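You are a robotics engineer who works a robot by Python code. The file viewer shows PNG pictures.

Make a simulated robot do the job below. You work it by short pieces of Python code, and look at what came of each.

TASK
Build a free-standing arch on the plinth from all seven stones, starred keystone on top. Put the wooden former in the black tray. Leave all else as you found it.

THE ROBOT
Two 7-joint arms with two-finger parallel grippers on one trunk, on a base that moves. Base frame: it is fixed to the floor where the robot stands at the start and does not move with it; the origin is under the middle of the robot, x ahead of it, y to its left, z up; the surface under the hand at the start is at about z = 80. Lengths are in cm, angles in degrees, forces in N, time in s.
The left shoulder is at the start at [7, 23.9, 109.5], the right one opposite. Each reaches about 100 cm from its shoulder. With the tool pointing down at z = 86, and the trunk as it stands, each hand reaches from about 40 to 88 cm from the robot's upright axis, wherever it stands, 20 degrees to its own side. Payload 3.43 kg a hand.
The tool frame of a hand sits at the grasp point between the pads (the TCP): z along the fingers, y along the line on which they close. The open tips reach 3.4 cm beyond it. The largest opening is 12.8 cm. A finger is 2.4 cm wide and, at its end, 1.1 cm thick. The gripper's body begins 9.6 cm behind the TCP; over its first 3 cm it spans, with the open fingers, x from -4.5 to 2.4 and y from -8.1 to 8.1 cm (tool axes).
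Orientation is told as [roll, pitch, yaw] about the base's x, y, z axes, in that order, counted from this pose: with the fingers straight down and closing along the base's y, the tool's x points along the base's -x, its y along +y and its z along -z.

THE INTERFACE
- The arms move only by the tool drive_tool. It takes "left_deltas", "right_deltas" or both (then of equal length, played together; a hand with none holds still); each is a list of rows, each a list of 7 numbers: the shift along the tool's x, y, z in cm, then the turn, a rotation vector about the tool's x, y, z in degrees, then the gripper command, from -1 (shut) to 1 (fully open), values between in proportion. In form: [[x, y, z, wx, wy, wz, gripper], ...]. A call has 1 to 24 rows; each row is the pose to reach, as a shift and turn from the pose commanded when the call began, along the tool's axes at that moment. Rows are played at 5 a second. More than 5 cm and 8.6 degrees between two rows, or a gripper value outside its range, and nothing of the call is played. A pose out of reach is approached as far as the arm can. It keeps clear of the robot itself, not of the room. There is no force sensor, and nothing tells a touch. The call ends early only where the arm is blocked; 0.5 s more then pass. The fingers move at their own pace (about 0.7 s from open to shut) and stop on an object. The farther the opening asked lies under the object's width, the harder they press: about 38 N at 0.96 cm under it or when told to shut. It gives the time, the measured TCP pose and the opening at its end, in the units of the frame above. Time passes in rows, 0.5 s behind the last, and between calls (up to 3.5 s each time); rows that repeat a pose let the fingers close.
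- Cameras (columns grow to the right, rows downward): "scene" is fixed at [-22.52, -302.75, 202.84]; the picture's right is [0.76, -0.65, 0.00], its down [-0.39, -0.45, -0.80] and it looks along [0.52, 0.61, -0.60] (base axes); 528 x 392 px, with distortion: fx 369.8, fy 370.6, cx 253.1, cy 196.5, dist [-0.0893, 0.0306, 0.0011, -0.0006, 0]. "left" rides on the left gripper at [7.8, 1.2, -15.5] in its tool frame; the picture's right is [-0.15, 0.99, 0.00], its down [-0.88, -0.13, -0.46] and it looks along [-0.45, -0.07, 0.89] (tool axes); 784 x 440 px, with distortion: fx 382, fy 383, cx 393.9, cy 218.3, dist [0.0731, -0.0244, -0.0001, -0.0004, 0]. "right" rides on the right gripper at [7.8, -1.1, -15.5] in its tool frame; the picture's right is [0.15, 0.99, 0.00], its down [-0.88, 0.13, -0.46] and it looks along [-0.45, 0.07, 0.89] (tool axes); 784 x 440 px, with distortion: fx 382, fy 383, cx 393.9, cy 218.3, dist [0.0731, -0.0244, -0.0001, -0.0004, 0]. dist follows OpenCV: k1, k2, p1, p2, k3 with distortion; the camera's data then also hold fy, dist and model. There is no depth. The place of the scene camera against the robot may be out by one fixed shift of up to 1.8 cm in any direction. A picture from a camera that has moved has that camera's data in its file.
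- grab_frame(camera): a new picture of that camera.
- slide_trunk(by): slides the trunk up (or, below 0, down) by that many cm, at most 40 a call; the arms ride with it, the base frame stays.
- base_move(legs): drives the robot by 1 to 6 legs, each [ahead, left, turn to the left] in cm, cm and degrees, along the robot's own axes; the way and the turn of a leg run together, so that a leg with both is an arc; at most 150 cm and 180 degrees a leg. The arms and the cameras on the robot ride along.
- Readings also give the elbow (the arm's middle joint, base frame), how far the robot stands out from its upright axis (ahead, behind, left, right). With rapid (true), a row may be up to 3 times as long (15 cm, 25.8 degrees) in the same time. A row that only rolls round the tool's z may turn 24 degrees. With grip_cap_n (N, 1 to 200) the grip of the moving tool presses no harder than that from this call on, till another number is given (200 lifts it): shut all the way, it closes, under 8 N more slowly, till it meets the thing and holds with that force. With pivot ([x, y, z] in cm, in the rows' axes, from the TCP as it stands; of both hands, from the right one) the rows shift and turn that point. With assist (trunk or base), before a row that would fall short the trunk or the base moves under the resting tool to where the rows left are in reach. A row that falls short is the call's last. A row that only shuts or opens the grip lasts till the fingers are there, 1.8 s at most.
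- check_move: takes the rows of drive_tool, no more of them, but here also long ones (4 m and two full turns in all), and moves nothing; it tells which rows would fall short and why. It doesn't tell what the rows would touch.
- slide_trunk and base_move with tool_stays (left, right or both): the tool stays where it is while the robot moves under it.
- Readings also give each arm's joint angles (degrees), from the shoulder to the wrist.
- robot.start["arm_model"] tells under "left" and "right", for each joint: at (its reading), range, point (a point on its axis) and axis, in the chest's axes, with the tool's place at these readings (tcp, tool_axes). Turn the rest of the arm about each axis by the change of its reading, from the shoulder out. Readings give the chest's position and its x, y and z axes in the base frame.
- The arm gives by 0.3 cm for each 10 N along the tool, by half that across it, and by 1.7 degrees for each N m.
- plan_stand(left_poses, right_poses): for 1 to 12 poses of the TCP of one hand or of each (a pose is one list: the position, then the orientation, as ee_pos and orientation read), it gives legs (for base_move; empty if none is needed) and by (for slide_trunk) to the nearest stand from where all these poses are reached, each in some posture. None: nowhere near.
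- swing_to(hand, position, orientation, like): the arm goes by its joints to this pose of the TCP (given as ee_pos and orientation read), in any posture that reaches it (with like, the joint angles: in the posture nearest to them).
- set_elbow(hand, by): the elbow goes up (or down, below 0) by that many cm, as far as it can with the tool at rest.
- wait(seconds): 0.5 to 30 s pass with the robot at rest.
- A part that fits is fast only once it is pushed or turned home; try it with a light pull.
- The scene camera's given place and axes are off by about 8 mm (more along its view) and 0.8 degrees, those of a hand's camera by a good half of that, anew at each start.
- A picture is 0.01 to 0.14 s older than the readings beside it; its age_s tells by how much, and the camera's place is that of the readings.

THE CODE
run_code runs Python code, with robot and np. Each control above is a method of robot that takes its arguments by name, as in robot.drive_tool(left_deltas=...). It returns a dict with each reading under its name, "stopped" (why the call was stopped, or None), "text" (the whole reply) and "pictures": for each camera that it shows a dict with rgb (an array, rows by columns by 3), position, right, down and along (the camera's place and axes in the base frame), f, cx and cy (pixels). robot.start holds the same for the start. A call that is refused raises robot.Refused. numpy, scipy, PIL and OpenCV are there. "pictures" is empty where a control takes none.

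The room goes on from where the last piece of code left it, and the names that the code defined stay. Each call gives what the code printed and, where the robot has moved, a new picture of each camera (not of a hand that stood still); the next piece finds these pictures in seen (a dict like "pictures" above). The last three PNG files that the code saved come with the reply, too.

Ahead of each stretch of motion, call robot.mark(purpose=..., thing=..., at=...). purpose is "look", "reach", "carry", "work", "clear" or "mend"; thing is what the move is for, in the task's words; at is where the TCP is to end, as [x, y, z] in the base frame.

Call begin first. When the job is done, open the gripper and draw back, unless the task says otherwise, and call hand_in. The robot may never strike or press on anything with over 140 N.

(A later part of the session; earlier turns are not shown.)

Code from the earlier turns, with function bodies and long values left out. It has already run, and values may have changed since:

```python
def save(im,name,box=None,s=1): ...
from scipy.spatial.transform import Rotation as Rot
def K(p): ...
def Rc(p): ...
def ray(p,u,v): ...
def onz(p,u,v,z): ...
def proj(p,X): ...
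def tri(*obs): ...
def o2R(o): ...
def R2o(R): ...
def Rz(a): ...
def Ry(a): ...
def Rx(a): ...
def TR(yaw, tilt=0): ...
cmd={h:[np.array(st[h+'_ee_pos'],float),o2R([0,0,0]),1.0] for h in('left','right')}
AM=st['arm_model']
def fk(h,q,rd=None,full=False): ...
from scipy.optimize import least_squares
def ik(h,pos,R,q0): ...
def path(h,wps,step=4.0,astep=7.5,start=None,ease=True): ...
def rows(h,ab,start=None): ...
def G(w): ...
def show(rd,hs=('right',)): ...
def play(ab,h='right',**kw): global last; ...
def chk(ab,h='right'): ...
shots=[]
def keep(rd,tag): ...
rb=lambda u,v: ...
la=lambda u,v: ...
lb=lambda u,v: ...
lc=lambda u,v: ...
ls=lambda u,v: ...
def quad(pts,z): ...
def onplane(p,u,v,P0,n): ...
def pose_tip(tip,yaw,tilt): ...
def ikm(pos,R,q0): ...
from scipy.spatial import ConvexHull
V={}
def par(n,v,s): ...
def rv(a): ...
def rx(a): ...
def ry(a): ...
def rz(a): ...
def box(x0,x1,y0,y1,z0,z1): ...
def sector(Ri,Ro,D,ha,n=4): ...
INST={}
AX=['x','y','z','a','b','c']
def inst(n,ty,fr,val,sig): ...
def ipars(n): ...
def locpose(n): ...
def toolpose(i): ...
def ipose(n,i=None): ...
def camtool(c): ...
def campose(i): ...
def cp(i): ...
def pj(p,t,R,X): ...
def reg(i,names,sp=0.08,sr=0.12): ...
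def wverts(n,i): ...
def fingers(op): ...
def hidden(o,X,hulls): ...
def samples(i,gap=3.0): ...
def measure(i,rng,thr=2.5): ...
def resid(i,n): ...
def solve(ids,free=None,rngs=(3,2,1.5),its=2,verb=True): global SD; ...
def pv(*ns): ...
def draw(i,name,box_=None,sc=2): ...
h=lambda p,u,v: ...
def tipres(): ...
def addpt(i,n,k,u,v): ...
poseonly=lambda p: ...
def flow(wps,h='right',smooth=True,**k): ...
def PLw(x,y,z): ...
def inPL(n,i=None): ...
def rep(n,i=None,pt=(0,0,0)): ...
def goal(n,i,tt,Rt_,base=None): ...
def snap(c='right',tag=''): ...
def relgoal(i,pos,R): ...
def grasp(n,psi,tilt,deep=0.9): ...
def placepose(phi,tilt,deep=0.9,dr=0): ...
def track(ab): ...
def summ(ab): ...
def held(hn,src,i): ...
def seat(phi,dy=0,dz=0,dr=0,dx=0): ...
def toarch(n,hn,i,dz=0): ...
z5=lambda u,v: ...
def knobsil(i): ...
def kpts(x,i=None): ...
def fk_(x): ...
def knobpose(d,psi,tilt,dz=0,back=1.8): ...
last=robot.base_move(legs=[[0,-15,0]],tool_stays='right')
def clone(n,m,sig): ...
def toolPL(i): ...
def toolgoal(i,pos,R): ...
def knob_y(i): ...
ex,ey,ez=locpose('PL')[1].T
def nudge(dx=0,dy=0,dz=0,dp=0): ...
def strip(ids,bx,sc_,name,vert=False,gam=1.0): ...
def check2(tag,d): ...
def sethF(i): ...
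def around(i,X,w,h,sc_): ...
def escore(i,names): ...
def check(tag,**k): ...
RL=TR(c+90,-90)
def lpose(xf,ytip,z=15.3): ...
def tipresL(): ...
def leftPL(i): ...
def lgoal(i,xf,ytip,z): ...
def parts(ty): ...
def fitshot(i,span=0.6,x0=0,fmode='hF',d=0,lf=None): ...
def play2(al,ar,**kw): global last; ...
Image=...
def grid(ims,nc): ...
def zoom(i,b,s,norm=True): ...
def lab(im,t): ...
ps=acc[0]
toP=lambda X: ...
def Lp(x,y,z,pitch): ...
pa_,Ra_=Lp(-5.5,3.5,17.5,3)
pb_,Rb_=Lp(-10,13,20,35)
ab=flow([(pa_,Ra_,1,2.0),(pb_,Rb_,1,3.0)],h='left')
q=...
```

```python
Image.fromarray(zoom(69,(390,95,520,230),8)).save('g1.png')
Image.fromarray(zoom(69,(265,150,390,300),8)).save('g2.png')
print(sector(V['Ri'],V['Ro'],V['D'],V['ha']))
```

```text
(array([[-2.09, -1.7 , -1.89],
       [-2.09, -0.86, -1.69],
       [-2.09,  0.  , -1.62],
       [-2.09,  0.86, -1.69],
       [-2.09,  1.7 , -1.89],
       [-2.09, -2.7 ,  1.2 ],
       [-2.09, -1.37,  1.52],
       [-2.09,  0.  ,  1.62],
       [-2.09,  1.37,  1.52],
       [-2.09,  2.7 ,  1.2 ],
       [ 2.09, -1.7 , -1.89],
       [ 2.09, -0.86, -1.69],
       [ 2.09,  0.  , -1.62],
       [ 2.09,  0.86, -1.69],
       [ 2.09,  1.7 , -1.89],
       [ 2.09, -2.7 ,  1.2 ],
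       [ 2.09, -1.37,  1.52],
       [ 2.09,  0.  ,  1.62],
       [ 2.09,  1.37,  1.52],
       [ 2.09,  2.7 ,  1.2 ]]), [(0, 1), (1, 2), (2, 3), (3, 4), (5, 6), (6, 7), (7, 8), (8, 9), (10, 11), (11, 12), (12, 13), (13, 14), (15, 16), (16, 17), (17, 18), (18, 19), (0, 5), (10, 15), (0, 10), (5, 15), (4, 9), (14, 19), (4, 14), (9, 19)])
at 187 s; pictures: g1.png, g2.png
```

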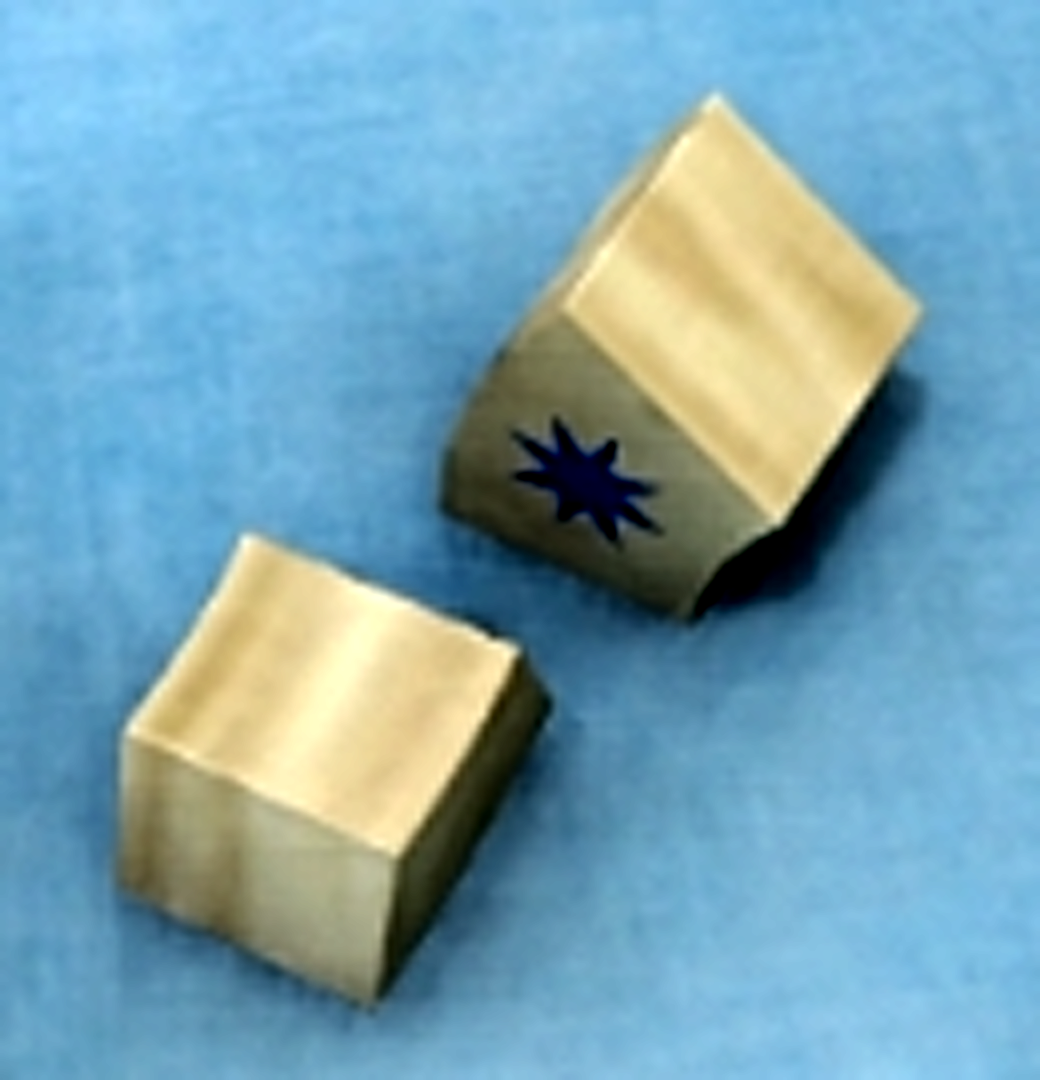

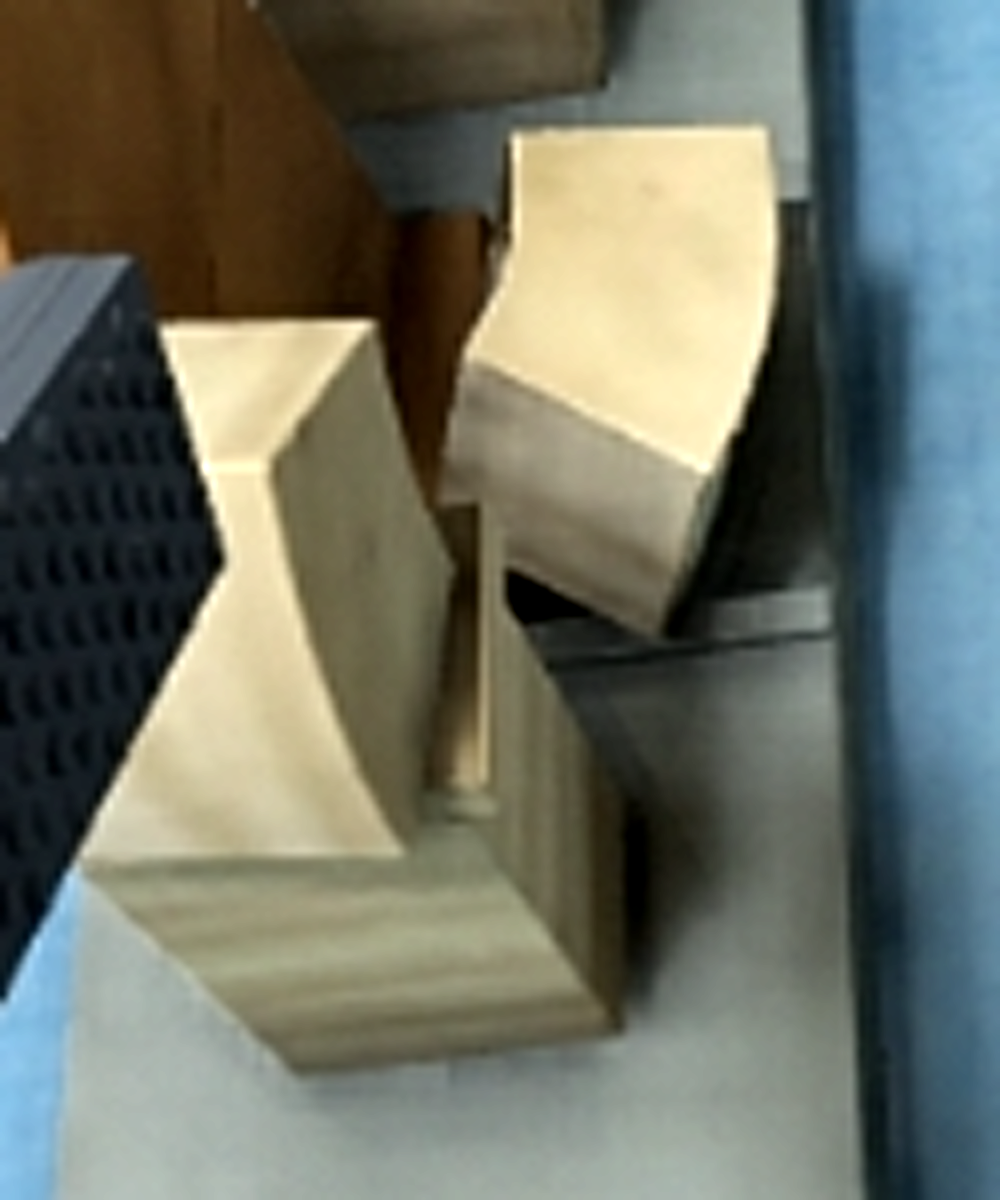

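```python
reg(69,['PL','A1','A2','B1t','B2t','F_67'],0.2,0.25)
solve([69],free=lambda p:p.split('.')[0] in ('s69',),rngs=(5,3,2));pv('s69')
def pnp(i,name,ty,org,sc_,cor,init,fr='plinth',sig=[.5,.5,.3,5,5,5],zmin=None):
    inst(name,ty,fr,init,sig);ks=list(cor);uv=np.array([cor[k] for k in ks])/sc_+org-0.5
    def f(x):
        for k,a in zip(AX,x): V[name+'.'+k]=a
        t,R=campose(i);W=wverts(name,i);r=(pj(shots[i]['p'],t,R,W[ks])-uv).ravel()
        return r if zmin is None else np.r_[r,(W[:,2].min()-zmin)*20]
    so=least_squares(f,init);f(so.x);inst(name,ty,fr,so.x,sig);print(name,so.x,'res',np.abs(so.fun).max().round(2),'zmin',wverts(name,i)[:,2].min().round(2))
pnp(69,'Kf','key',(390,95),8,{19:(565,305),14:(780,525),9:(715,95),4:(920,310),15:(445,505),10:(690,620)},[-17.6,-5.5,0,72,0,60])
pnp(69,'Ca','vous',(390,95),8,{14:(397,855),19:(372,1008),10:(520,650),15:(552,705),4:(125,735),9:(122,880),0:(245,535)},[-12,-1,0,180,0,150])
pnp(69,'Cb','vous',(265,150),8,{14:(470,352),19:(708,470),10:(515,130),15:(768,125),9:(665,635)},[-3,1,2,0,-80,10])
shots[69]['inst']+=['Kf','Ca','Cb']
solve([67,68,69],free=lambda p:p.split('.')[0] in ('B1t','B2t','F_67','s69','s67','s68','Kf','Ca','Cb'),rngs=(4,3,2,1.5));pv('B1t','B2t','F_67','s69','Kf','Ca','Cb')
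for n in('Kf','Ca','Cb'): W=toP(wverts(n,69));print(n,'min',W.min(0),'max',W.max(0));print(inPL(n)[1])
print(toP(wverts('Cb',69))[[0,4,5,7,9,10,14,15,17,19]])
draw(69,'g1.png',(200,30,530,330),4)
```

```text
median res 0.264 6 params

s69 [ 0.02 -0.04  0.14 -0.12  0.08  0.15] sd [0.02 0.02 0.03 0.07 0.06 0.04] 
Kf [-17.98  -6.22  -0.97  71.97   0.15  51.52] res 0.56 zmin 79.2
Ca [-12.06  -1.27  -1.56 185.     0.07 144.05] res 0.6 zmin 79.18
Cb [  -2.74    0.39    2.12  -14.49 -110.03    5.01] res 0.25 zmin 81.9
median res 0.22 54 params

B1t [ -0.     7.29  10.2  -72.03  -0.05  -7.2 ] sd [0.01 0.02 0.02 0.23 0.22 0.38] 
B2t [ 0.3  -7.82 10.17 72.02  0.41 14.55] sd [0.01 0.02 0.02 0.17 0.1  0.18] 
F_67 [ 2.29 -0.04  0.12 -0.08  3.73  0.83] sd [0.01 0.02 0.01 0.13 0.07 0.06] 
s69 [ 0.04 -0.13  0.12  0.02  0.09  0.12] sd [0.03 0.04 0.04 0.1  0.07 0.05] 
Kf [-17.81  -5.68  -0.39  72.9   -0.96  51.55] sd [0.04 0.11 0.15 0.72 0.53 0.6 ] 
Ca [-12.05  -1.06  -1.19 185.    -0.63 143.9 ] sd [0.02 0.1  0.16 0.73 0.68 0.5 ] 
Cb [  -2.73    0.61    2.44  -14.18 -111.5     4.51] sd [0.04 0.09 0.14 1.6  0.63 1.47] 
Kf min [-20.92  -9.11  -2.67] max [-14.2   -2.63   3.14]
[[ 0.62 -0.24  0.75]
 [ 0.78  0.17 -0.6 ]
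 [ 0.02  0.96  0.29]]
Ca min [-15.39  -4.54  -2.85] max [-8.85  2.27  0.86]
[[-0.81  0.59 -0.06]
 [ 0.59  0.81 -0.06]
 [ 0.01 -0.09 -1.  ]]
Cb min [-5.09 -1.9  -0.17] max [0.03 3.53 5.21]
[[-0.37  0.15 -0.92]
 [-0.03  0.98  0.17]
 [ 0.93  0.09 -0.36]]
[[-0.49 -1.33  1.01]
 [ 0.03  2.01  1.32]
 [-3.47 -1.78 -0.17]
 [-3.46  0.95 -0.08]
 [-2.66  3.53  0.31]
 [-2.02 -1.45  4.9 ]
 [-1.5   1.89  5.21]
 [-5.   -1.9   3.72]
 [-4.99  0.83  3.81]
 [-4.19  3.41  4.2 ]]
at 187 s; pictures: g1.png
```

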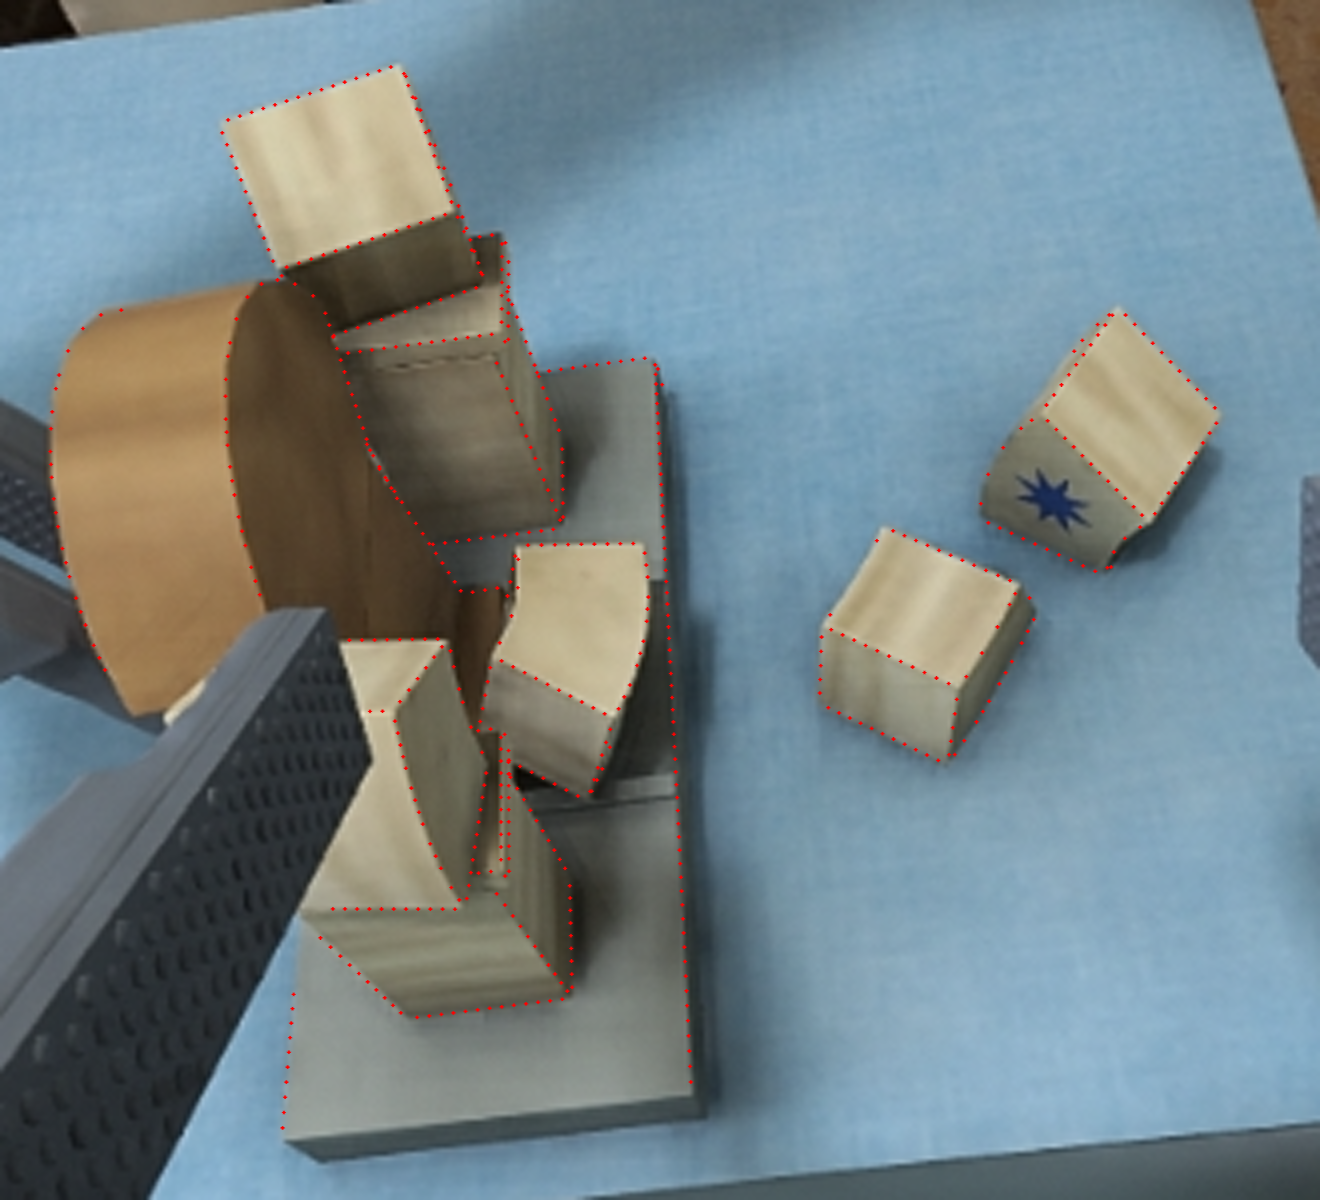

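```python
print(np.array(AM['right']['range']).T, np.array(AM['left']['range']).T)
for h in('right','left'):
    pts=fk(h,last[h+'_joint angles'],full=True)[2];print(h,np.round(pts,1).tolist(),np.linalg.norm(np.diff(pts,axis=0),axis=1))
Image.fromarray(grid([zoom(60,(110,0,350,290),3,False),zoom(69,(0,0,260,230),3,False)],2)).save('g1.png')
```

```text
[[ -66.  -23. -147.    2. -164. -115. -172.]
 [ 170.  147.  147.  144.  164.  115.  172.]] [[ -66.  -23. -147.    2. -164. -115. -172.]
 [ 170.  147.  147.  144.  164.  115.  172.]]
right [[-1.0, -31.5, 118.2], [-1.0, -39.2, 118.2], [6.8, -49.4, 118.4], [27.5, -71.3, 118.1], [38.4, -69.5, 116.1], [58.4, -59.4, 111.4], [56.2, -59.0, 106.4]] [ 7.61 12.85 30.17 11.26 22.89  5.5 ]
left [[-0.9, 1.1, 118.2], [-0.9, 8.7, 118.2], [10.8, 8.6, 123.5], [38.8, 5.5, 134.3], [40.4, -4.3, 129.0], [37.5, -23.0, 116.0], [36.7, -27.4, 112.9]] [ 7.62 12.85 30.17 11.25 22.89  5.5 ]
at 187 s; pictures: g1.png
```

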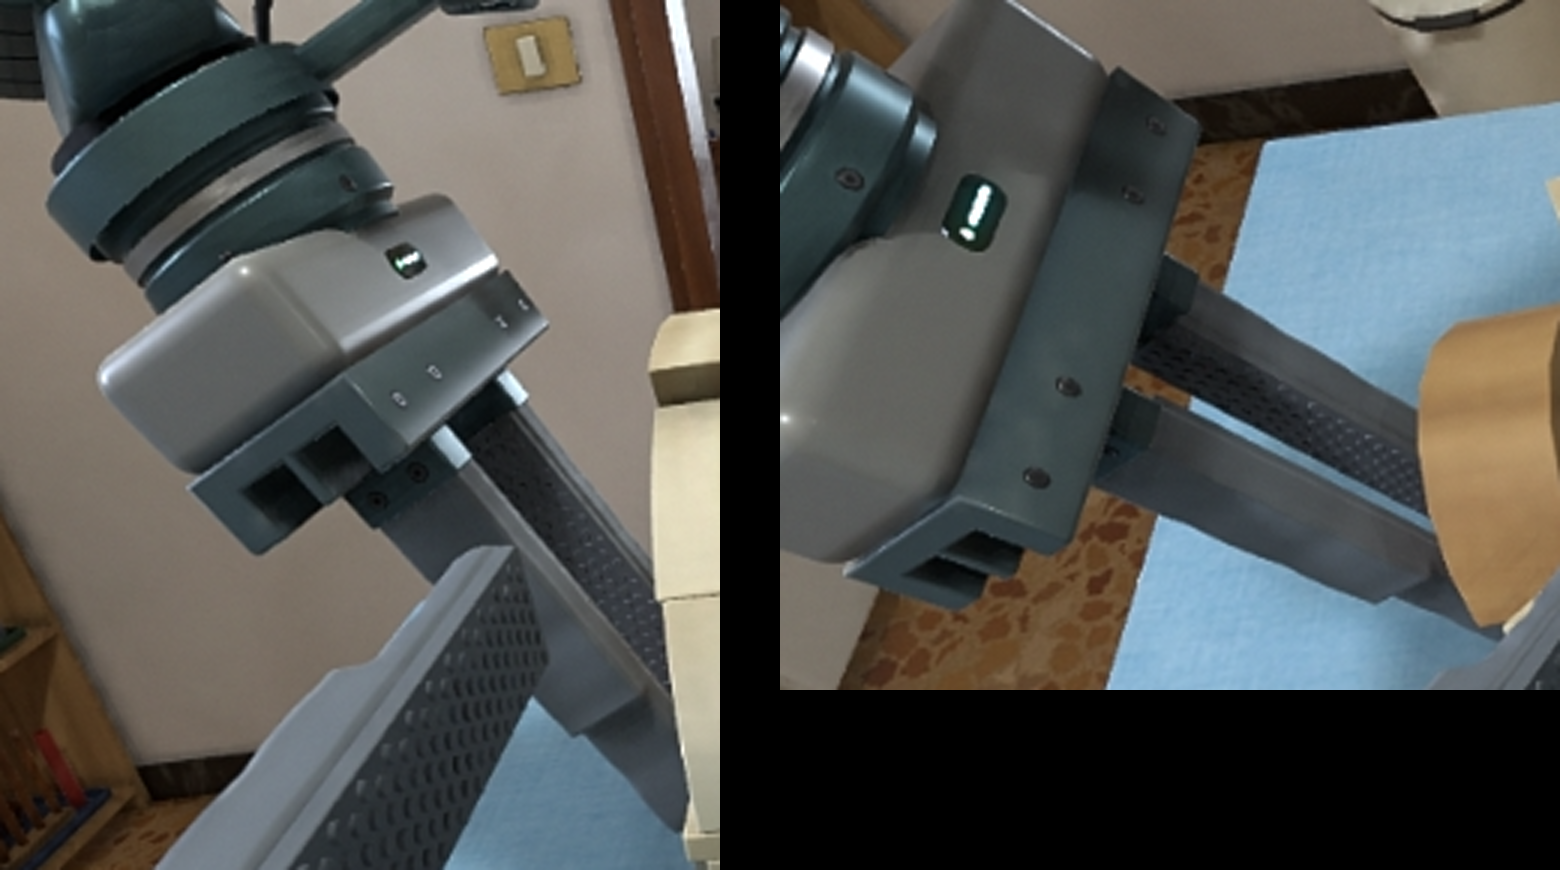

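```python
from scipy.spatial import cKDTree
RG=np.array(AM['right']['range'],float)
def ikh(h,pos,R,q0,w=0.3):
    mid=RG.mean(1);hw=(RG[:,1]-RG[:,0])/2
    def f(q):
        p,Rt=fk(h,q); return np.r_[p-pos,Rot.from_matrix(Rt@R.T).as_rotvec()*30,w*((q-mid)/hw)**4,(q-q0)*0.0005]
    so=least_squares(f,np.clip(q0,RG[:,0]+1,RG[:,1]-1),bounds=(RG[:,0],RG[:,1]),max_nfev=50); return so.x,np.linalg.norm(so.fun[:6])
def bpts(b,s):
    g=[np.linspace(b[2*k],b[2*k+1],max(2,int((b[2*k+1]-b[2*k])/s)+2)) for k in range(3)];P_=np.stack(np.meshgrid(*g,indexing='ij'),-1)
    m=np.ones(P_.shape[:3],bool);m[1:-1,1:-1,1:-1]=False;return P_[m]
def gparts(op):
    o=op/2;d={}
    d['fing']=np.vstack([bpts(b,0.35)*[1,s,1] for s in(-1,1) for b in((-1.2,1.2,o,o+1.15,-0.9,3.4),(-1.35,1.35,o,o+1.75,-5,-0.9),(-1.5,1.5,o,o+2.2,-9.6,-5))])
    d['body']=np.vstack([bpts((-4.5,2.4,-8.1,8.1,-12.6,-9.6),0.6),bpts((-6,2.4,-6.5,6.5,-17,-12.6),0.8),bpts((-4.7,4.7,-4.7,4.7,-28,-17),1.2)])
    d['cam']=bpts((4,10.5,-3.5,3.5,-19.5,-14.3),0.8);return d
def hullsof(n):
    W=wverts(n,0) if INST[n]['fr']!='tool' else None;k=0;o=[]
    for v,e,solid in parts(INST[n]['ty']):
        if solid: o.append(np.unique(ConvexHull(W[k:k+len(v)]).equations.round(6),axis=0))
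        k+=len(v)
    return o
ZT=80.4
def clear(pos,R,op,names,thr=2.5):
    out={}
    for g,P_ in gparts(op).items():
        X=P_@R.T+pos
        dd={'table':X[:,2].min()-ZT}
        for n in names: dd[n]=min((X@eq[:,:3].T+eq[:,3]).max(1).min() for eq in hullsof(n))
        out.update({g+'/'+k:round(float(v),2) for k,v in dd.items() if v<thr})
    return out
def segd(a,b,c_,d):
    t=np.linspace(0,1,15)[:,None];return np.linalg.norm((a+(b-a)*t)[:,None]-(c_+(d-c_)*t)[None],axis=2).min()
def armd(ql,qr):
    A=[]
    for h,q in(('left',ql),('right',qr)):
        p,R,pts=fk(h,q,full=True);A.append([pts[1],pts[3],pts[5],p-R[:,2]*10])
    return min(segd(A[0][i],A[0][i+1],A[1][j],A[1][j+1]) for i in range(3) for j in range(3))
def mkR(z,xs):
    z=z/np.linalg.norm(z);x=xs-z*(xs@z);x/=np.linalg.norm(x);return np.c_[x,np.cross(z,x),z]
def cbgrip(n,beta,cam=1,deep=1.3,r=1.2):
    t,R=ipose(n);b=np.radians(beta);u=np.cos(b)*R[:,0]+np.sin(b)*R[:,2];w=-np.sin(b)*R[:,0]+np.cos(b)*R[:,2]
    c_=t+R[:,2]*r+R[:,0]*0.3;Rt=mkR(-u,cam*w);return c_+Rt[:,2]*(deep-3.4),Rt
OB=['PL','A1','A2','B1t','B2t','F_67','Kf','Ca']
qL=np.array(last['left_joint angles']);qR=np.array(last['right_joint angles'])
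for beta in(0,20,30,40):
  for cm in(1,-1):
    p_,R_=cbgrip('Cb',beta,cm);print('beta',beta,'cam',cm,toP(p_),clear(p_,R_,6.8,OB))
    for h,q0 in(('left',qL),('right',qR)):
        q,e=ikh(h,p_,R_,q0);print('   ',h,q.round(0),round(e,2),'elb',fk(h,q,full=True)[2][3].round(0),'armd',round(armd(q,qR) if h=='left' else armd(qL,q),1))
```

```text
beta 0 cam 1 [-4.71  0.75  4.25] {'fing/table': 2.22, 'fing/PL': 0.27, 'fing/A1': 0.24, 'fing/A2': 1.62, 'fing/B1t': 1.17, 'fing/F_67': 1.19, 'body/B1t': 1.86}
    left [  72.  -23.  -90.   82. -130.   88.  -98.] 7.74 elb [ 35. -11. 106.] armd 21.6
    right [  62.   80.  -79.  138. -125.   74.  -98.] 0.01 elb [  9. -81. 114.] armd 21.3
beta 0 cam -1 [-4.71  0.75  4.25] {'fing/table': 2.22, 'fing/PL': 0.27, 'fing/A1': 0.24, 'fing/A2': 1.62, 'fing/B1t': 1.17, 'fing/F_67': 1.19}
    left [ 72. -23. -90.  82.  50. -88. -98.] 7.74 elb [ 35. -11. 106.] armd 21.6
    right [ 100.   16. -147.  144. -136.   92. -172.] 24.18 elb [ 40. -49. 123.] armd 7.1
beta 20 cam 1 [-5.32  0.87  3.87] {'fing/table': 2.1, 'fing/PL': 0.12, 'fing/A1': 0.26, 'fing/A2': 1.59, 'fing/B1t': 2.05, 'fing/F_67': 1.35}
    left [  58.  -23.  -90.   89. -162.   95. -101.] 6.33 elb [ 31. -11.  98.] armd 21.6
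    right [  21.   78.  -48.  144. -158.   76.  -90.] 1.68 elb [  5. -81. 108.] armd 22.7
beta 20 cam -1 [-5.32  0.87  3.87] {'fing/table': 2.1, 'fing/PL': 0.12, 'fing/A1': 0.26, 'fing/A2': 1.59, 'fing/B1t': 2.05, 'fing/F_67': 1.35}
    left [  58.  -23.  -90.   89.   18.  -95. -101.] 6.33 elb [ 31. -11.  98.] armd 21.6
    right [  92.   17. -147.  144. -139.  112. -172.] 19.63 elb [ 41. -50. 117.] armd 8.2
beta 30 cam 1 [-5.57  0.94  3.61] {'fing/table': 2.11, 'fing/PL': 0.14, 'fing/A1': 0.25, 'fing/A2': 1.56, 'fing/B1t': 2.36, 'fing/F_67': 1.43, 'fing/Ca': 2.27}
    left [  63.  -23.  -98.   90. -164.   93.  -93.] 6.1 elb [ 33. -11. 101.] armd 22.3
    right [  -8.   10.   23.  144. -164.   88. -169.] 2.7 elb [ -4. -48.  76.] armd 25.4
beta 30 cam -1 [-5.57  0.94  3.61] {'fing/table': 2.11, 'fing/PL': 0.14, 'fing/A1': 0.25, 'fing/A2': 1.56, 'fing/B1t': 2.36, 'fing/F_67': 1.43, 'fing/Ca': 2.27, 'body/Kf': 2.2}
    left [  49.  -23.  -90.   90.   -2.  -95. -106.] 5.45 elb [ 28. -11.  93.] armd 22.8
    right [  92.   17. -147.  144. -140.  115. -172.] 17.84 elb [ 41. -50. 117.] armd 8.2
beta 40 cam 1 [-5.77  0.99  3.31] {'fing/table': 2.18, 'fing/PL': 0.21, 'fing/A1': 0.26, 'fing/A2': 1.54, 'fing/F_67': 1.53, 'fing/Kf': 1.87, 'fing/Ca': 1.86, 'body/Kf': 1.7}
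    left [  70.  -23. -105.   93. -164.   91.  -84.] 7.31 elb [ 35. -11. 104.] armd 23.6
    right [ -17.    6.   25.  144. -164.   68. -172.] 2.6 elb [-10. -45.  77.] armd 27.9
beta 40 cam -1 [-5.77  0.99  3.31] {'fing/table': 2.18, 'fing/PL': 0.21, 'fing/A1': 0.26, 'fing/A2': 1.54, 'fing/F_67': 1.53, 'fing/Kf': 1.87, 'fing/Ca': 1.86, 'body/Kf': 0.76}
    left [  40.  -23.  -90.   88.  -20.  -91. -111.] 4.36 elb [ 23. -11.  89.] armd 24.8
    right [  95.   17. -147.  144. -139.  115. -172.] 17.21 elb [ 41. -50. 119.] armd 7.9
at 187 s; pictures: none, as the robot has not moved
```

```python
last0=dict(last)
def stand(dz=0,dx=0,dy=0,dth=0):
    rd=dict(last0);b=np.array([*last0['robot x, y, heading'][:2],0]);Rr=rz(dth)
    rd['chest position']=b+Rr@(np.array(last0['chest position'])-b)+[dx,dy,dz];rd['chest axes']=(Rr@np.array(last0['chest axes']).T).T;return rd
def marg(q): return np.minimum(q-RG[:,0],RG[:,1]-q).min()
def best(h,p_,R_,seeds):
    o=[]
    for q0 in seeds:
        q,e=ikh(h,p_,R_,np.array(q0,float));o.append((e>0.15,-marg(q) if e<0.15 else e,q))
    o.sort(key=lambda x:x[:2]);return o[0]
c=V['PL.c']
def tiltgrip(cen,psi,tilt,deep=0.6): R=TR(psi,tilt);return np.array(cen)+R[:,2]*(deep-3.4),R
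tCa=ipose('Ca')[0]+[0,0,0.7];tK=ipose('Kf')[0]+[0,0,0.5]
KP={'Cb30':cbgrip('Cb',30),'Cb20':cbgrip('Cb',20),'CbSet-55':tiltgrip(PLw(-14,-17,0.5),-55,-60),'CbSet-100':tiltgrip(PLw(-14,-17,0.5),-100,-60),
 'Ca-up':tiltgrip(tCa,-136,-45),'Ca-dn':tiltgrip(tCa,44,42),'K':tiltgrip(tK,-48.6,-36),
 'CaSet-100':tiltgrip(PLw(-14,12,0),-100,57),'CaSet-180':tiltgrip(PLw(-14,16,0),-180,57),'CaSet-10':tiltgrip(PLw(10,20,0),-10,57),'CaSet-270':tiltgrip(PLw(-14,-17,0),90,57)}
seeds=[qR,[60,70,-80,130,-120,75,-90],[90,50,-100,100,-70,80,0],[60,40,-60,110,-40,60,60]]
for st_ in((0,0),(12,0),(22,0),(0,-12),(10,-10)):
    last=stand(*st_);print('trunk,base',st_)
    for k_,(p_,R_) in KP.items():
        bad,m,q=best('right',p_,R_,seeds);print('   %-10s'%k_,'BAD' if bad else 'ok ',round(abs(m),1),q.round(0),fk('right',q,full=True)[2][3].round(0))
last=last0
```

```text
trunk,base (0, 0)
   Cb30       BAD 2.6 [ 21.  77. -58. 144.  -0. -76.  99.] [  5. -80. 107.]
   Cb20       BAD 1.7 [ 38.  80. -67. 144.  21. -74.  95.] [  6. -81. 111.]
   CbSet-55   ok  8.3 [  69.   77. -101.   67.  -43.  107. -143.] [ 10. -80. 113.]
   CbSet-100  ok  39.0 [  39.   95.  -84.   81.  -14.   76. -133.] [ -1. -82. 119.]
   Ca-up      ok  12.7 [ 24. 104. -73. 131. -53.   2. -66.] [ -3. -82. 125.]
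   Ca-dn      ok  11.6 [ 56. 103. -97. 132. -95.  15. 156.] [ -7. -82. 121.]
   K          ok  32.3 [  56.   87.  -78.  112.  -65.   83. -114.] [  4. -82. 116.]
   CaSet-100  ok  11.9 [  95.   10. -135.  119.  -82.  100.   26.] [ 42. -44. 119.]
   CaSet-180  ok  18.7 [  85.   36. -116.   92.  -50.   96.   49.] [ 35. -62. 113.]
   CaSet-10   ok  16.9 [ 12.  18. -24. 127. -12. -84.  37.] [ 10. -51.  79.]
   CaSet-270  ok  33.8 [ 20.  92. -61.  79. -24.  81.  48.] [  1. -82. 118.]
trunk,base (12, 0)
   Cb30       ok  10.3 [-10.  61. -35. 134. -13. -69.  89.] [ -2. -76. 108.]
   Cb20       ok  9.7 [  7.  69. -50. 134.   3. -70.  92.] [  3. -78. 113.]
   CbSet-55   ok  11.3 [  51.   66.  -93.   49.  -45.  104. -154.] [ 15. -77. 117.]
   CbSet-100  ok  36.9 [  -7.   78.  -36.   66.  -23.   78. -135.] [  0. -81. 119.]
   Ca-up      ok  25.1 [ 10.  90. -69. 119. -96.  -4. -31.] [  1. -82. 127.]
   Ca-dn      ok  23.6 [ 11.  90. -69. 120. -11.  -3.  64.] [  1. -82. 127.]
   K          ok  42.1 [  42.   79.  -78.  102.  -71.   73. -120.] [  7. -81. 122.]
   CaSet-100  ok  11.8 [  79.   10. -135.  106.  -94.  102.   24.] [ 40. -45. 120.]
   CaSet-180  ok  20.7 [  72.   31. -114.   79.  -58.   94.   42.] [ 35. -59. 117.]
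   CaSet-10   ok  30.8 [ 13.  30. -43. 113. -18. -70.  63.] [ 10. -59.  94.]
   CaSet-270  ok  34.9 [ 30.  79. -79.  64. -23.  80.  39.] [  5. -81. 121.]
trunk,base (22, 0)
   Cb30       ok  25.5 [-12.  52. -37. 119. -23. -58.  91.] [ -4. -72. 113.]
   Cb20       ok  23.6 [ -3.  59. -44. 120.  -6. -61.  89.] [  0. -75. 116.]
   CbSet-55   BAD 0.7 [  41.   45.  -85.   11.  -54.  111. -172.] [ 20. -67. 116.]
   CbSet-100  ok  30.0 [   9.   65.  -52.   45.  -27.   84. -142.] [  4. -77. 120.]
   Ca-up      ok  39.1 [-18.  73. -38. 105. -43.   6. -94.] [ -3. -80. 126.]
   Ca-dn      ok  37.3 [ -1.  77. -58. 107. -20.   0.  67.] [  0. -80. 128.]
   K          ok  45.4 [  29.   70.  -70.   90.  -75.   70. -126.] [  9. -78. 125.]
   CaSet-100  ok  12.9 [  66.   10. -133.   91. -104.  102.   18.] [ 37. -44. 121.]
   CaSet-180  ok  20.9 [  61.   24. -112.   61.  -63.   94.   33.] [ 34. -54. 120.]
   CaSet-10   ok  46.1 [ 12.  29. -48.  98. -26. -59.  74.] [  9. -58. 103.]
   CaSet-270  ok  29.6 [ 27.  65. -82.  41. -21.  85.  30.] [  9. -77. 122.]
trunk,base (0, -12)
   Cb30       ok  11.7 [ 38.  68. -62. 132.  12. -76.  90.] [ -0. -78. 104.]
   Cb20       ok  14.4 [ 53.  70. -73. 130.  29. -74.  88.] [  2. -78. 108.]
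   CbSet-55   ok  0.0 [  80.   54. -130.   34.  -26.  115. -156.] [ 13. -73. 111.]
   CbSet-100  ok  32.6 [  41.   82.  -70.   66.  -24.   82. -119.] [ -6. -81. 112.]
   Ca-up      ok  24.9 [ 43.  90. -74. 119. -83.  20. -30.] [-10. -82. 116.]
   Ca-dn      ok  14.9 [ 44.  89. -73. 120. -89.  25. 157.] [-10. -82. 116.]
   K          ok  27.3 [  76.   72.  -94.   92.  -62.   88. -116.] [  2. -79. 114.]
   CaSet-100  ok  12.2 [  96.   10. -135.   99.  -85.  103.    5.] [ 30. -44. 120.]
   CaSet-180  ok  7.9 [  86.   22. -123.   61.  -44.  107.   31.] [ 27. -53. 114.]
   CaSet-10   ok  37.0 [ 44.  36. -59. 107.   2. -77.  70.] [ 13. -62.  93.]
   CaSet-270  ok  25.6 [ 58.  77. -87.  61. -29.  89.  57.] [ -2. -80. 112.]
trunk,base (10, -10)
   Cb30       ok  19.0 [  9.  58. -40. 125.  -1. -69.  82.] [ -5. -74. 104.]
   Cb20       ok  19.9 [ 31.  65. -62. 124.  15. -69.  88.] [  1. -77. 111.]
   CbSet-55   BAD 0.7 [  64.   46. -135.   17.  -16.  115. -167.] [ 16. -69. 112.]
   CbSet-100  ok  31.6 [  24.   73.  -56.   56.  -29.   83. -126.] [ -3. -79. 115.]
   Ca-up      ok  31.9 [ 32.  84. -76. 112. -81.  10. -40.] [ -6. -81. 122.]
   Ca-dn      ok  20.4 [ -6.  79. -30. 113. -96.  23. 152.] [ -9. -81. 118.]
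   K          ok  34.6 [  59.   70.  -87.   88.  -67.   80. -122.] [  4. -78. 119.]
   CaSet-100  ok  12.6 [  83.   10. -134.   93.  -93.  102.    8.] [ 31. -44. 121.]
   CaSet-180  ok  11.1 [  75.   20. -120.   54.  -51.  104.   28.] [ 28. -51. 116.]
   CaSet-10   ok  43.9 [ 29.  30. -50. 100. -10. -67.  66.] [  9. -59.  96.]
   CaSet-270  ok  27.4 [ 47.  70. -86.  51. -26.  88.  46.] [  2. -78. 116.]
at 187 s; pictures: none, as the robot has not moved
```

```python
P69=cp(69)
for nm,u,v in(('door corner',622,176),('door corner b',612,165),('door corner c',633,173),('door bottom',560,50),('door bottom2',538,0),('jamb',320,25),('bin',250,30)): print(nm,onz(P69,u,v,1.0))
for nm,u,v in(('T',162,47),('T',490,0),('T',503,2),('T',548,145),('T',603,302),('T',62,405)): X=onz(P69,u,v,80.4);print(nm,X,toP(X))
save(ps['rgb'],'g1.png',(0,60,264,392),3)
save(shots[67]['p']['rgb'],'g2.png',None,1.5)
```

```text
door corner [-43.94 -87.73   1.  ]
door corner b [-43.18 -92.68   1.  ]
door corner c [-47.63 -87.71   1.  ]
door bottom [ -51.18 -149.47    1.  ]
door bottom2 [ -55.61 -181.43    1.  ]
jamb [  40.9  -205.73    1.  ]
bin [  73.94 -215.17    1.  ]
T [ 61.46 -93.2   80.4 ] [ 25.79 -32.55  -1.97]
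T [ 12.18 -84.04  80.4 ] [-24.34 -32.21  -1.97]
T [ 10.67 -82.85  80.4 ] [-26.03 -31.3   -1.97]
T [ 15.18 -57.38  80.4 ] [-26.07  -5.42  -1.97]
T [ 18.21 -39.26  80.4 ] [-26.27  12.94  -1.97]
T [ 69.41 -44.17  80.4 ] [25.   17.1  -1.97]
at 187 s; pictures: g1.png, g2.png
```

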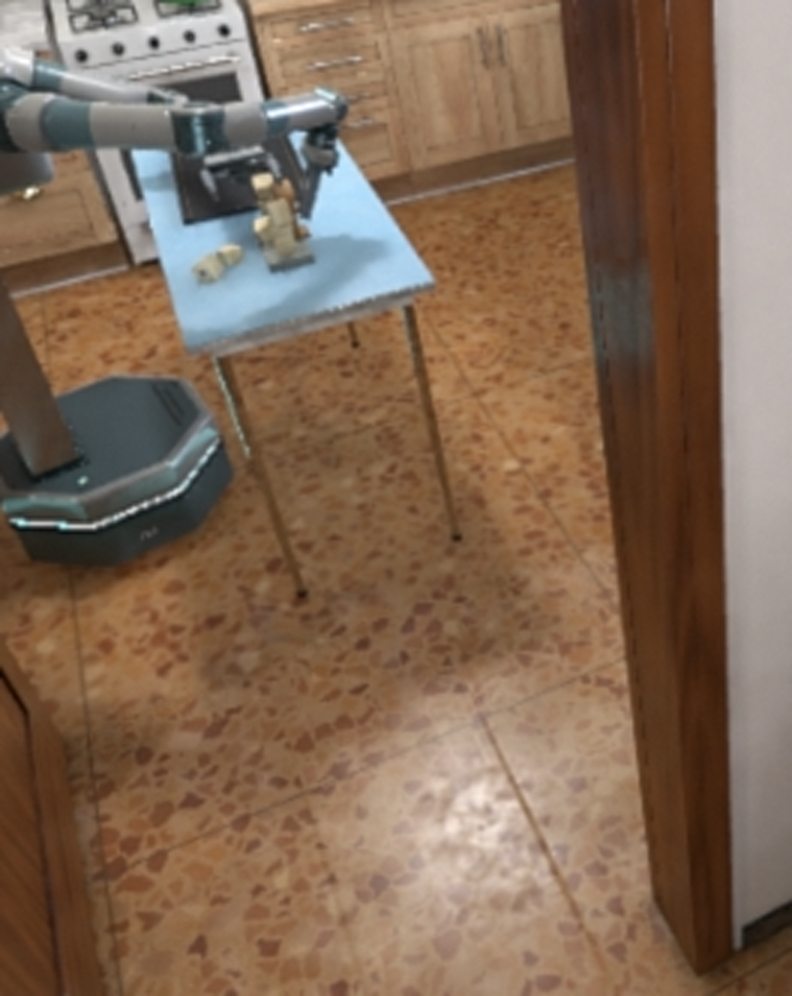

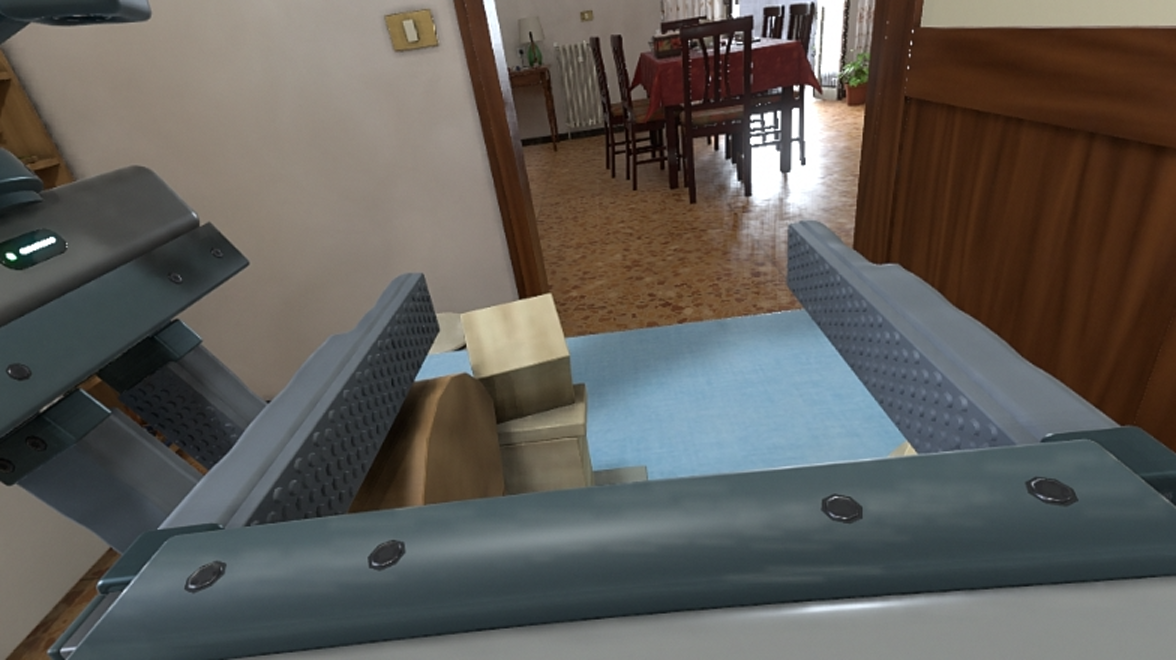

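```python
def tipP(x,y,z,psi,tilt): R=TR(psi,tilt);return PLw(x,y,z)-R[:,2]*3.4,R
def trackq(h,ab,q=None):
    q=np.array(last[h+'_joint angles']) if q is None else q;o=[]
    for p_,R_,_ in ab: q,e=ik(h,p_,R_,q);o.append((q,e))
    return o
def sweep(ab,names,thr=1.5,op=None):
    w={}
    for j,(p_,R_,g) in enumerate(ab):
        for k_,v in clear(p_,R_,max((g+1)*6.4,op or 0),names,thr).items():
            if k_ not in w or v<w[k_][0]: w[k_]=(v,j)
    print('clearances',w)
pn,Rn=nudge(-0.36,0,0.28,-3.7)
ab0=path('right',[(pn,Rn,-1,0.2)])+[(pn,Rn,-1)]+[(pn,Rn,G(4.5))]
sv=list(cmd['right']);cmd['right']=list(ab0[-1])
ar=flow([(*tipP(9.0,0,10.5,c,-26),G(5.5),2.5),(*tipP(7.5,0,16.5,c,-18),G(6.5)),(*tipP(1,0.3,18,c+3,-3),G(7)),(*tipP(-6,0.6,15.5,c+7,14),G(7)),(*tipP(-7,0.8,10.5,c+9,22),G(7),2.5)])
print(len(ar));chk_=robot.check_move(right_deltas=rows('right',ar,start=sv))['text'];print(chk_)
sweep(ar,OB+['Cb'])
cmd['right']=sv
pl,Rl=Lp(-7,29,20,15);al=flow([(pl,Rl,1,2.5)],h='left');chk(al,'left');print(len(al))
tl=trackq('left',al);tr_=trackq('right',ar)
print([round(armd(tl[min(j,len(tl)-1)][0],tr_[j][0]),1) for j in range(len(tr_))]);print(tr_[-1],tl[-1])
```

```text
16
right hand would fall short: row 15, 16 (row 15: joint 4 at its end (1 is at the shoulder); short by 0.8 cm and 1.0 degrees; the last pose is in reach with the trunk moved by -10.0 cm; with assist the robot looks for a place from which the rows are in reach)
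clearances {'fing/F_67': (0.49, 0)}
every row is in reach
9
[np.float64(31.0), np.float64(32.6), np.float64(34.8), np.float64(36.9), np.float64(38.1), np.float64(39.2), np.float64(40.0), np.float64(40.6), np.float64(40.2), np.float64(39.5), np.float64(39.0), np.float64(38.9), np.float64(38.9), np.float64(38.9), np.float64(39.1), np.float64(39.2)]
(array([  94.03,   85.99,  -94.61,  144.  , -108.53,   78.28, -119.13]), np.float64(0.7960854121366968)) (array([  85.88,   31.28, -100.52,  113.95,  -27.45,   16.57,  -74.58]), np.float64(3.551314949516728e-05))
at 187 s; pictures: scene
```

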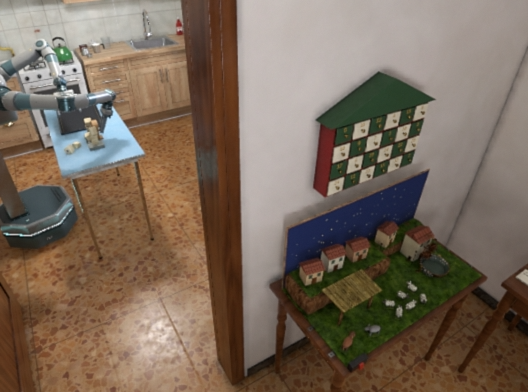

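```python
def chain(wps,start,q,verb=True):
    out=[]
    for nm,(p_,R_) in wps:
        ab=path('right',[(p_,R_,0)],start=start);o=trackq('right',ab,q);q=o[-1][0];start=list(ab[-1])
        print('  %-9s'%nm,'n',len(ab),'err',round(max(e for _,e in o),2),'marg',round(min(marg(x) for x,_ in o),0),q.round(0),fk('right',q,full=True)[2][3].round(0))
    return start,q
W=[('out',tipP(8.5,0,9.5,c,-28)),('up',tipP(7.5,0,17,c,-20)),('over',tipP(-5,0.6,16,c+7,12)),('pre',tipP(-6.5,0.8,9.5,c+9,20)),('grip',tipP(-3.6,0.8,1.2,c+9,20)),('lift',tipP(-7,0.5,7,c+5,15)),
 ('mid',tipP(-10,-8,9,c-40,-20)),('set',tipP(-10,-16,1,c-90,-70)),('off',tipP(-11,-17,10,c-100,-60)),('preCa',tipP(-15,-5,8,-136,-42)),('Ca',tipP(-12,-1,-0.7,-136,-45)),('lift',tipP(-14,-4,9,-136,-45))]
for dz in(0,8,12,16):
    last=stand(dz);print(dz);q=ik('right',cmd['right'][0]+[0,0,dz],cmd['right'][1],qR)[0]
    s_,q=chain(W,[cmd['right'][0]+[0,0,dz],cmd['right'][1],0],q)
last=last0
```

```text
0
  out       n 2 err 0.0 marg 8.0 [  94.   48. -102.   68.  -70.  107. -149.] [ 30. -69. 120.]
  up        n 2 err 0.0 marg 8.0 [ 102.   53. -100.   80.  -71.  107. -142.] [ 27. -72. 124.]
  over      n 5 err 0.0 marg 9.0 [ 106.   79.  -96.  135.  -91.   89. -122.] [ 10. -81. 121.]
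  pre       n 2 err 0.0 marg 0.0 [  99.   85. -101.  144. -109.   78. -118.] [  6. -82. 119.]
  grip      n 3 err 0.0 marg 2.0 [  89.   80. -108.  137. -122.   68. -116.] [  9. -81. 117.]
  lift      n 2 err 0.0 marg 3.0 [  97.   82. -103.  141. -108.   79. -114.] [  8. -81. 118.]
  mid       n 8 err 0.0 marg 6.0 [  99.   86. -102.  113.  -71.   92. -104.] [  5. -82. 118.]
  set       n 10 err 0.0 marg 24.0 [  76.   86. -123.   69.   -5.   87. -136.] [  4. -82. 115.]
  off       n 3 err 0.0 marg 30.0 [  80.  105. -103.   89.  -24.   76. -108.] [ -9. -81. 119.]
  preCa     n 5 err 0.0 marg 9.0 [ 53. 117. -85. 135. -59.  24. -55.] [-14. -79. 129.]
  Ca        n 3 err 0.0 marg 9.0 [ 41. 103. -87. 131. -74.   7. -46.] [ -5. -82. 123.]
  lift      n 3 err 0.0 marg 9.0 [ 56. 117. -87. 135. -56.  24. -57.] [-15. -79. 127.]
8
  out       n 1 err 0.0 marg 15.0 [  87.   46. -104.   66.  -72.  100. -151.] [ 31. -68. 124.]
  up        n 2 err 0.0 marg 15.0 [  96.   53. -101.   81.  -74.  100. -143.] [ 27. -72. 128.]
  over      n 5 err 0.0 marg 9.0 [  96.   80. -100.  135. -102.   81. -120.] [ 10. -81. 127.]
  pre       n 2 err 0.0 marg 3.0 [  87.   83. -106.  141. -124.   69. -114.] [  7. -81. 125.]
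  grip      n 3 err 0.0 marg 6.0 [  79.   77. -111.  132. -135.   60. -110.] [ 11. -80. 123.]
  lift      n 2 err 0.0 marg 6.0 [  85.   80. -107.  138. -122.   70. -111.] [  9. -81. 124.]
  mid       n 8 err 0.0 marg 8.0 [  89.   85. -104.  111.  -76.   81. -107.] [  6. -82. 125.]
  set       n 10 err 0.0 marg 26.0 [  55.   77. -116.   57.    3.   89. -146.] [  8. -80. 118.]
  off       n 3 err 0.0 marg 32.0 [  64.   98. -105.   84.  -14.   70. -125.] [ -4. -82. 127.]
  preCa     n 5 err 0.0 marg 13.0 [ 33. 110. -84. 131. -32.   8. -89.] [ -7. -81. 136.]
  Ca        n 3 err 0.0 marg 15.0 [  51.   95. -105.  124.  -32.    1.  -94.] [ -2. -82. 126.]
  lift      n 3 err 0.0 marg 13.0 [ 40. 109. -88. 131. -33.  10. -88.] [ -8. -81. 135.]
12
  out       n 2 err 0.0 marg 18.0 [  84.   45. -104.   64.  -73.   97. -153.] [ 31. -67. 126.]
  up        n 2 err 0.0 marg 19.0 [  92.   53. -102.   80.  -75.   96. -144.] [ 27. -72. 131.]
  over      n 5 err 0.0 marg 9.0 [  91.   79. -102.  135. -108.   76. -119.] [ 10. -81. 130.]
  pre       n 2 err 0.0 marg 5.0 [  81.   81. -108.  139. -131.   66. -111.] [  8. -81. 128.]
  grip      n 3 err 0.0 marg 8.0 [  73.   74. -112.  128. -140.   57. -107.] [ 12. -80. 125.]
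  lift      n 2 err 0.0 marg 8.0 [  80.   78. -109.  136. -128.   67. -108.] [ 10. -81. 127.]
  mid       n 8 err 0.0 marg 11.0 [  84.   83. -105.  109.  -78.   76. -109.] [  7. -81. 128.]
  set       n 10 err 0.0 marg 23.0 [  46.   72. -110.   49.    5.   92. -149.] [ 10. -79. 118.]
  off       n 3 err 0.0 marg 28.0 [  56.   94. -103.   80.   -8.   69. -132.] [ -1. -82. 130.]
  preCa     n 5 err 0.0 marg 16.0 [  33.  105.  -88.  128.  -19.    5. -105.] [ -5. -81. 137.]
  Ca        n 3 err 0.53 marg 0.0 [  89.   91. -147.  119.   45.    3. -172.] [ -0. -82. 127.]
  lift      n 3 err 0.01 marg 16.0 [  26.  105.  -82.  128.   21.    7. -145.] [ -4. -81. 137.]
16
  out       n 3 err 0.0 marg 17.0 [  81.   43. -105.   60.  -73.   94. -155.] [ 32. -66. 128.]
  up        n 2 err 0.0 marg 22.0 [  89.   52. -103.   79.  -76.   92. -145.] [ 28. -71. 133.]
  over      n 5 err 0.0 marg 11.0 [  86.   78. -104.  133. -114.   72. -117.] [ 11. -80. 133.]
  pre       n 2 err 0.0 marg 8.0 [  76.   79. -109.  136. -138.   62. -108.] [  9. -81. 130.]
  grip      n 3 err 0.0 marg 12.0 [  68.   72. -112.  124. -145.   54. -104.] [ 14. -79. 127.]
  lift      n 2 err 0.0 marg 12.0 [  74.   76. -110.  132. -133.   63. -106.] [ 11. -80. 130.]
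  mid       n 8 err 0.0 marg 14.0 [  79.   81. -105.  107.  -79.   71. -110.] [  8. -81. 131.]
  set       n 10 err 0.0 marg 19.0 [  37.   65. -103.   37.    5.   96. -150.] [ 11. -77. 117.]
  off       n 3 err 0.0 marg 25.0 [  46.   90.  -99.   76.   -4.   69. -138.] [  1. -82. 131.]
  preCa     n 5 err 0.0 marg 20.0 [  40.  100.  -97.  124.   -4.    4. -124.] [ -4. -82. 137.]
  Ca        n 3 err 0.45 marg 0.0 [ -19.   84.  -40.  114.   41.    3. -172.] [ -1. -82. 127.]
  lift      n 3 err 0.03 marg 0.0 [-66.  63.  33. 124. -84.  32. -51.] [-17. -78. 124.]
at 187 s; pictures: none, as the robot has not moved
```

```python
sv=list(cmd['right']);cmd['right']=list(ab0[-1])
ar=flow([(*tipP(8.8,0,10,c,-25),G(5.5),2.5),(*tipP(7.3,0,16.5,c,-17),G(6.5)),(*tipP(1,0.3,17.5,c+3,-4),G(7)),(*tipP(-4.8,0.6,15.3,c+7,8),G(7)),(*tipP(-5.6,0.8,9,c+9,14),G(7),2.5)])
cmd['right']=sv;AR=ab0+ar;print(len(AR))
txt=robot.check_move(right_deltas=rows('right',AR))['text'];print(txt);sweep(ar,OB+['Cb'])
if 'every row' in txt and len(AR)<=24:
    AL=[tuple(cmd['left'])]*3+al
    robot.mark(purpose='mend',thing='fallen wedge stone on the plinth',at=list(map(float,ar[-1][0])))
    play2(AL,AR);snap('right','above Cb');snap('left','watch')
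```

```text
19
every row is in reach
clearances {'fing/F_67': (0.48, 0)}
left pos [ 40.33 -27.02 102.43] ori [-0.1, 74.6, 80.1] open 12.8 | err [ 0.33 -0.18  0.06] [ 0.39 -0.1   0.32] q [87.6, 31.0, -101.9, 114.3, -24.9, 15.6, -76.2] elb [37.29, 28.25, 116.02]
right pos [ 35.52 -54.99  94.82] ori [0.2, -13.9, -1.3] open 6.98 | err [-0.08 -0.16  0.15] [ 0.2   0.1  -0.13] q [99.9, 81.8, -101.1, 138.5, -101.9, 80.5, -121.2] elb [8.08, -81.24, 118.79]
t 191.3 stopped None chest [-7.64, -15.22, 117.97] [-8.01, -15.29, -0.0]
shot 70 above Cb
shot 71 watch
at 191 s; pictures: scene, right, left
```

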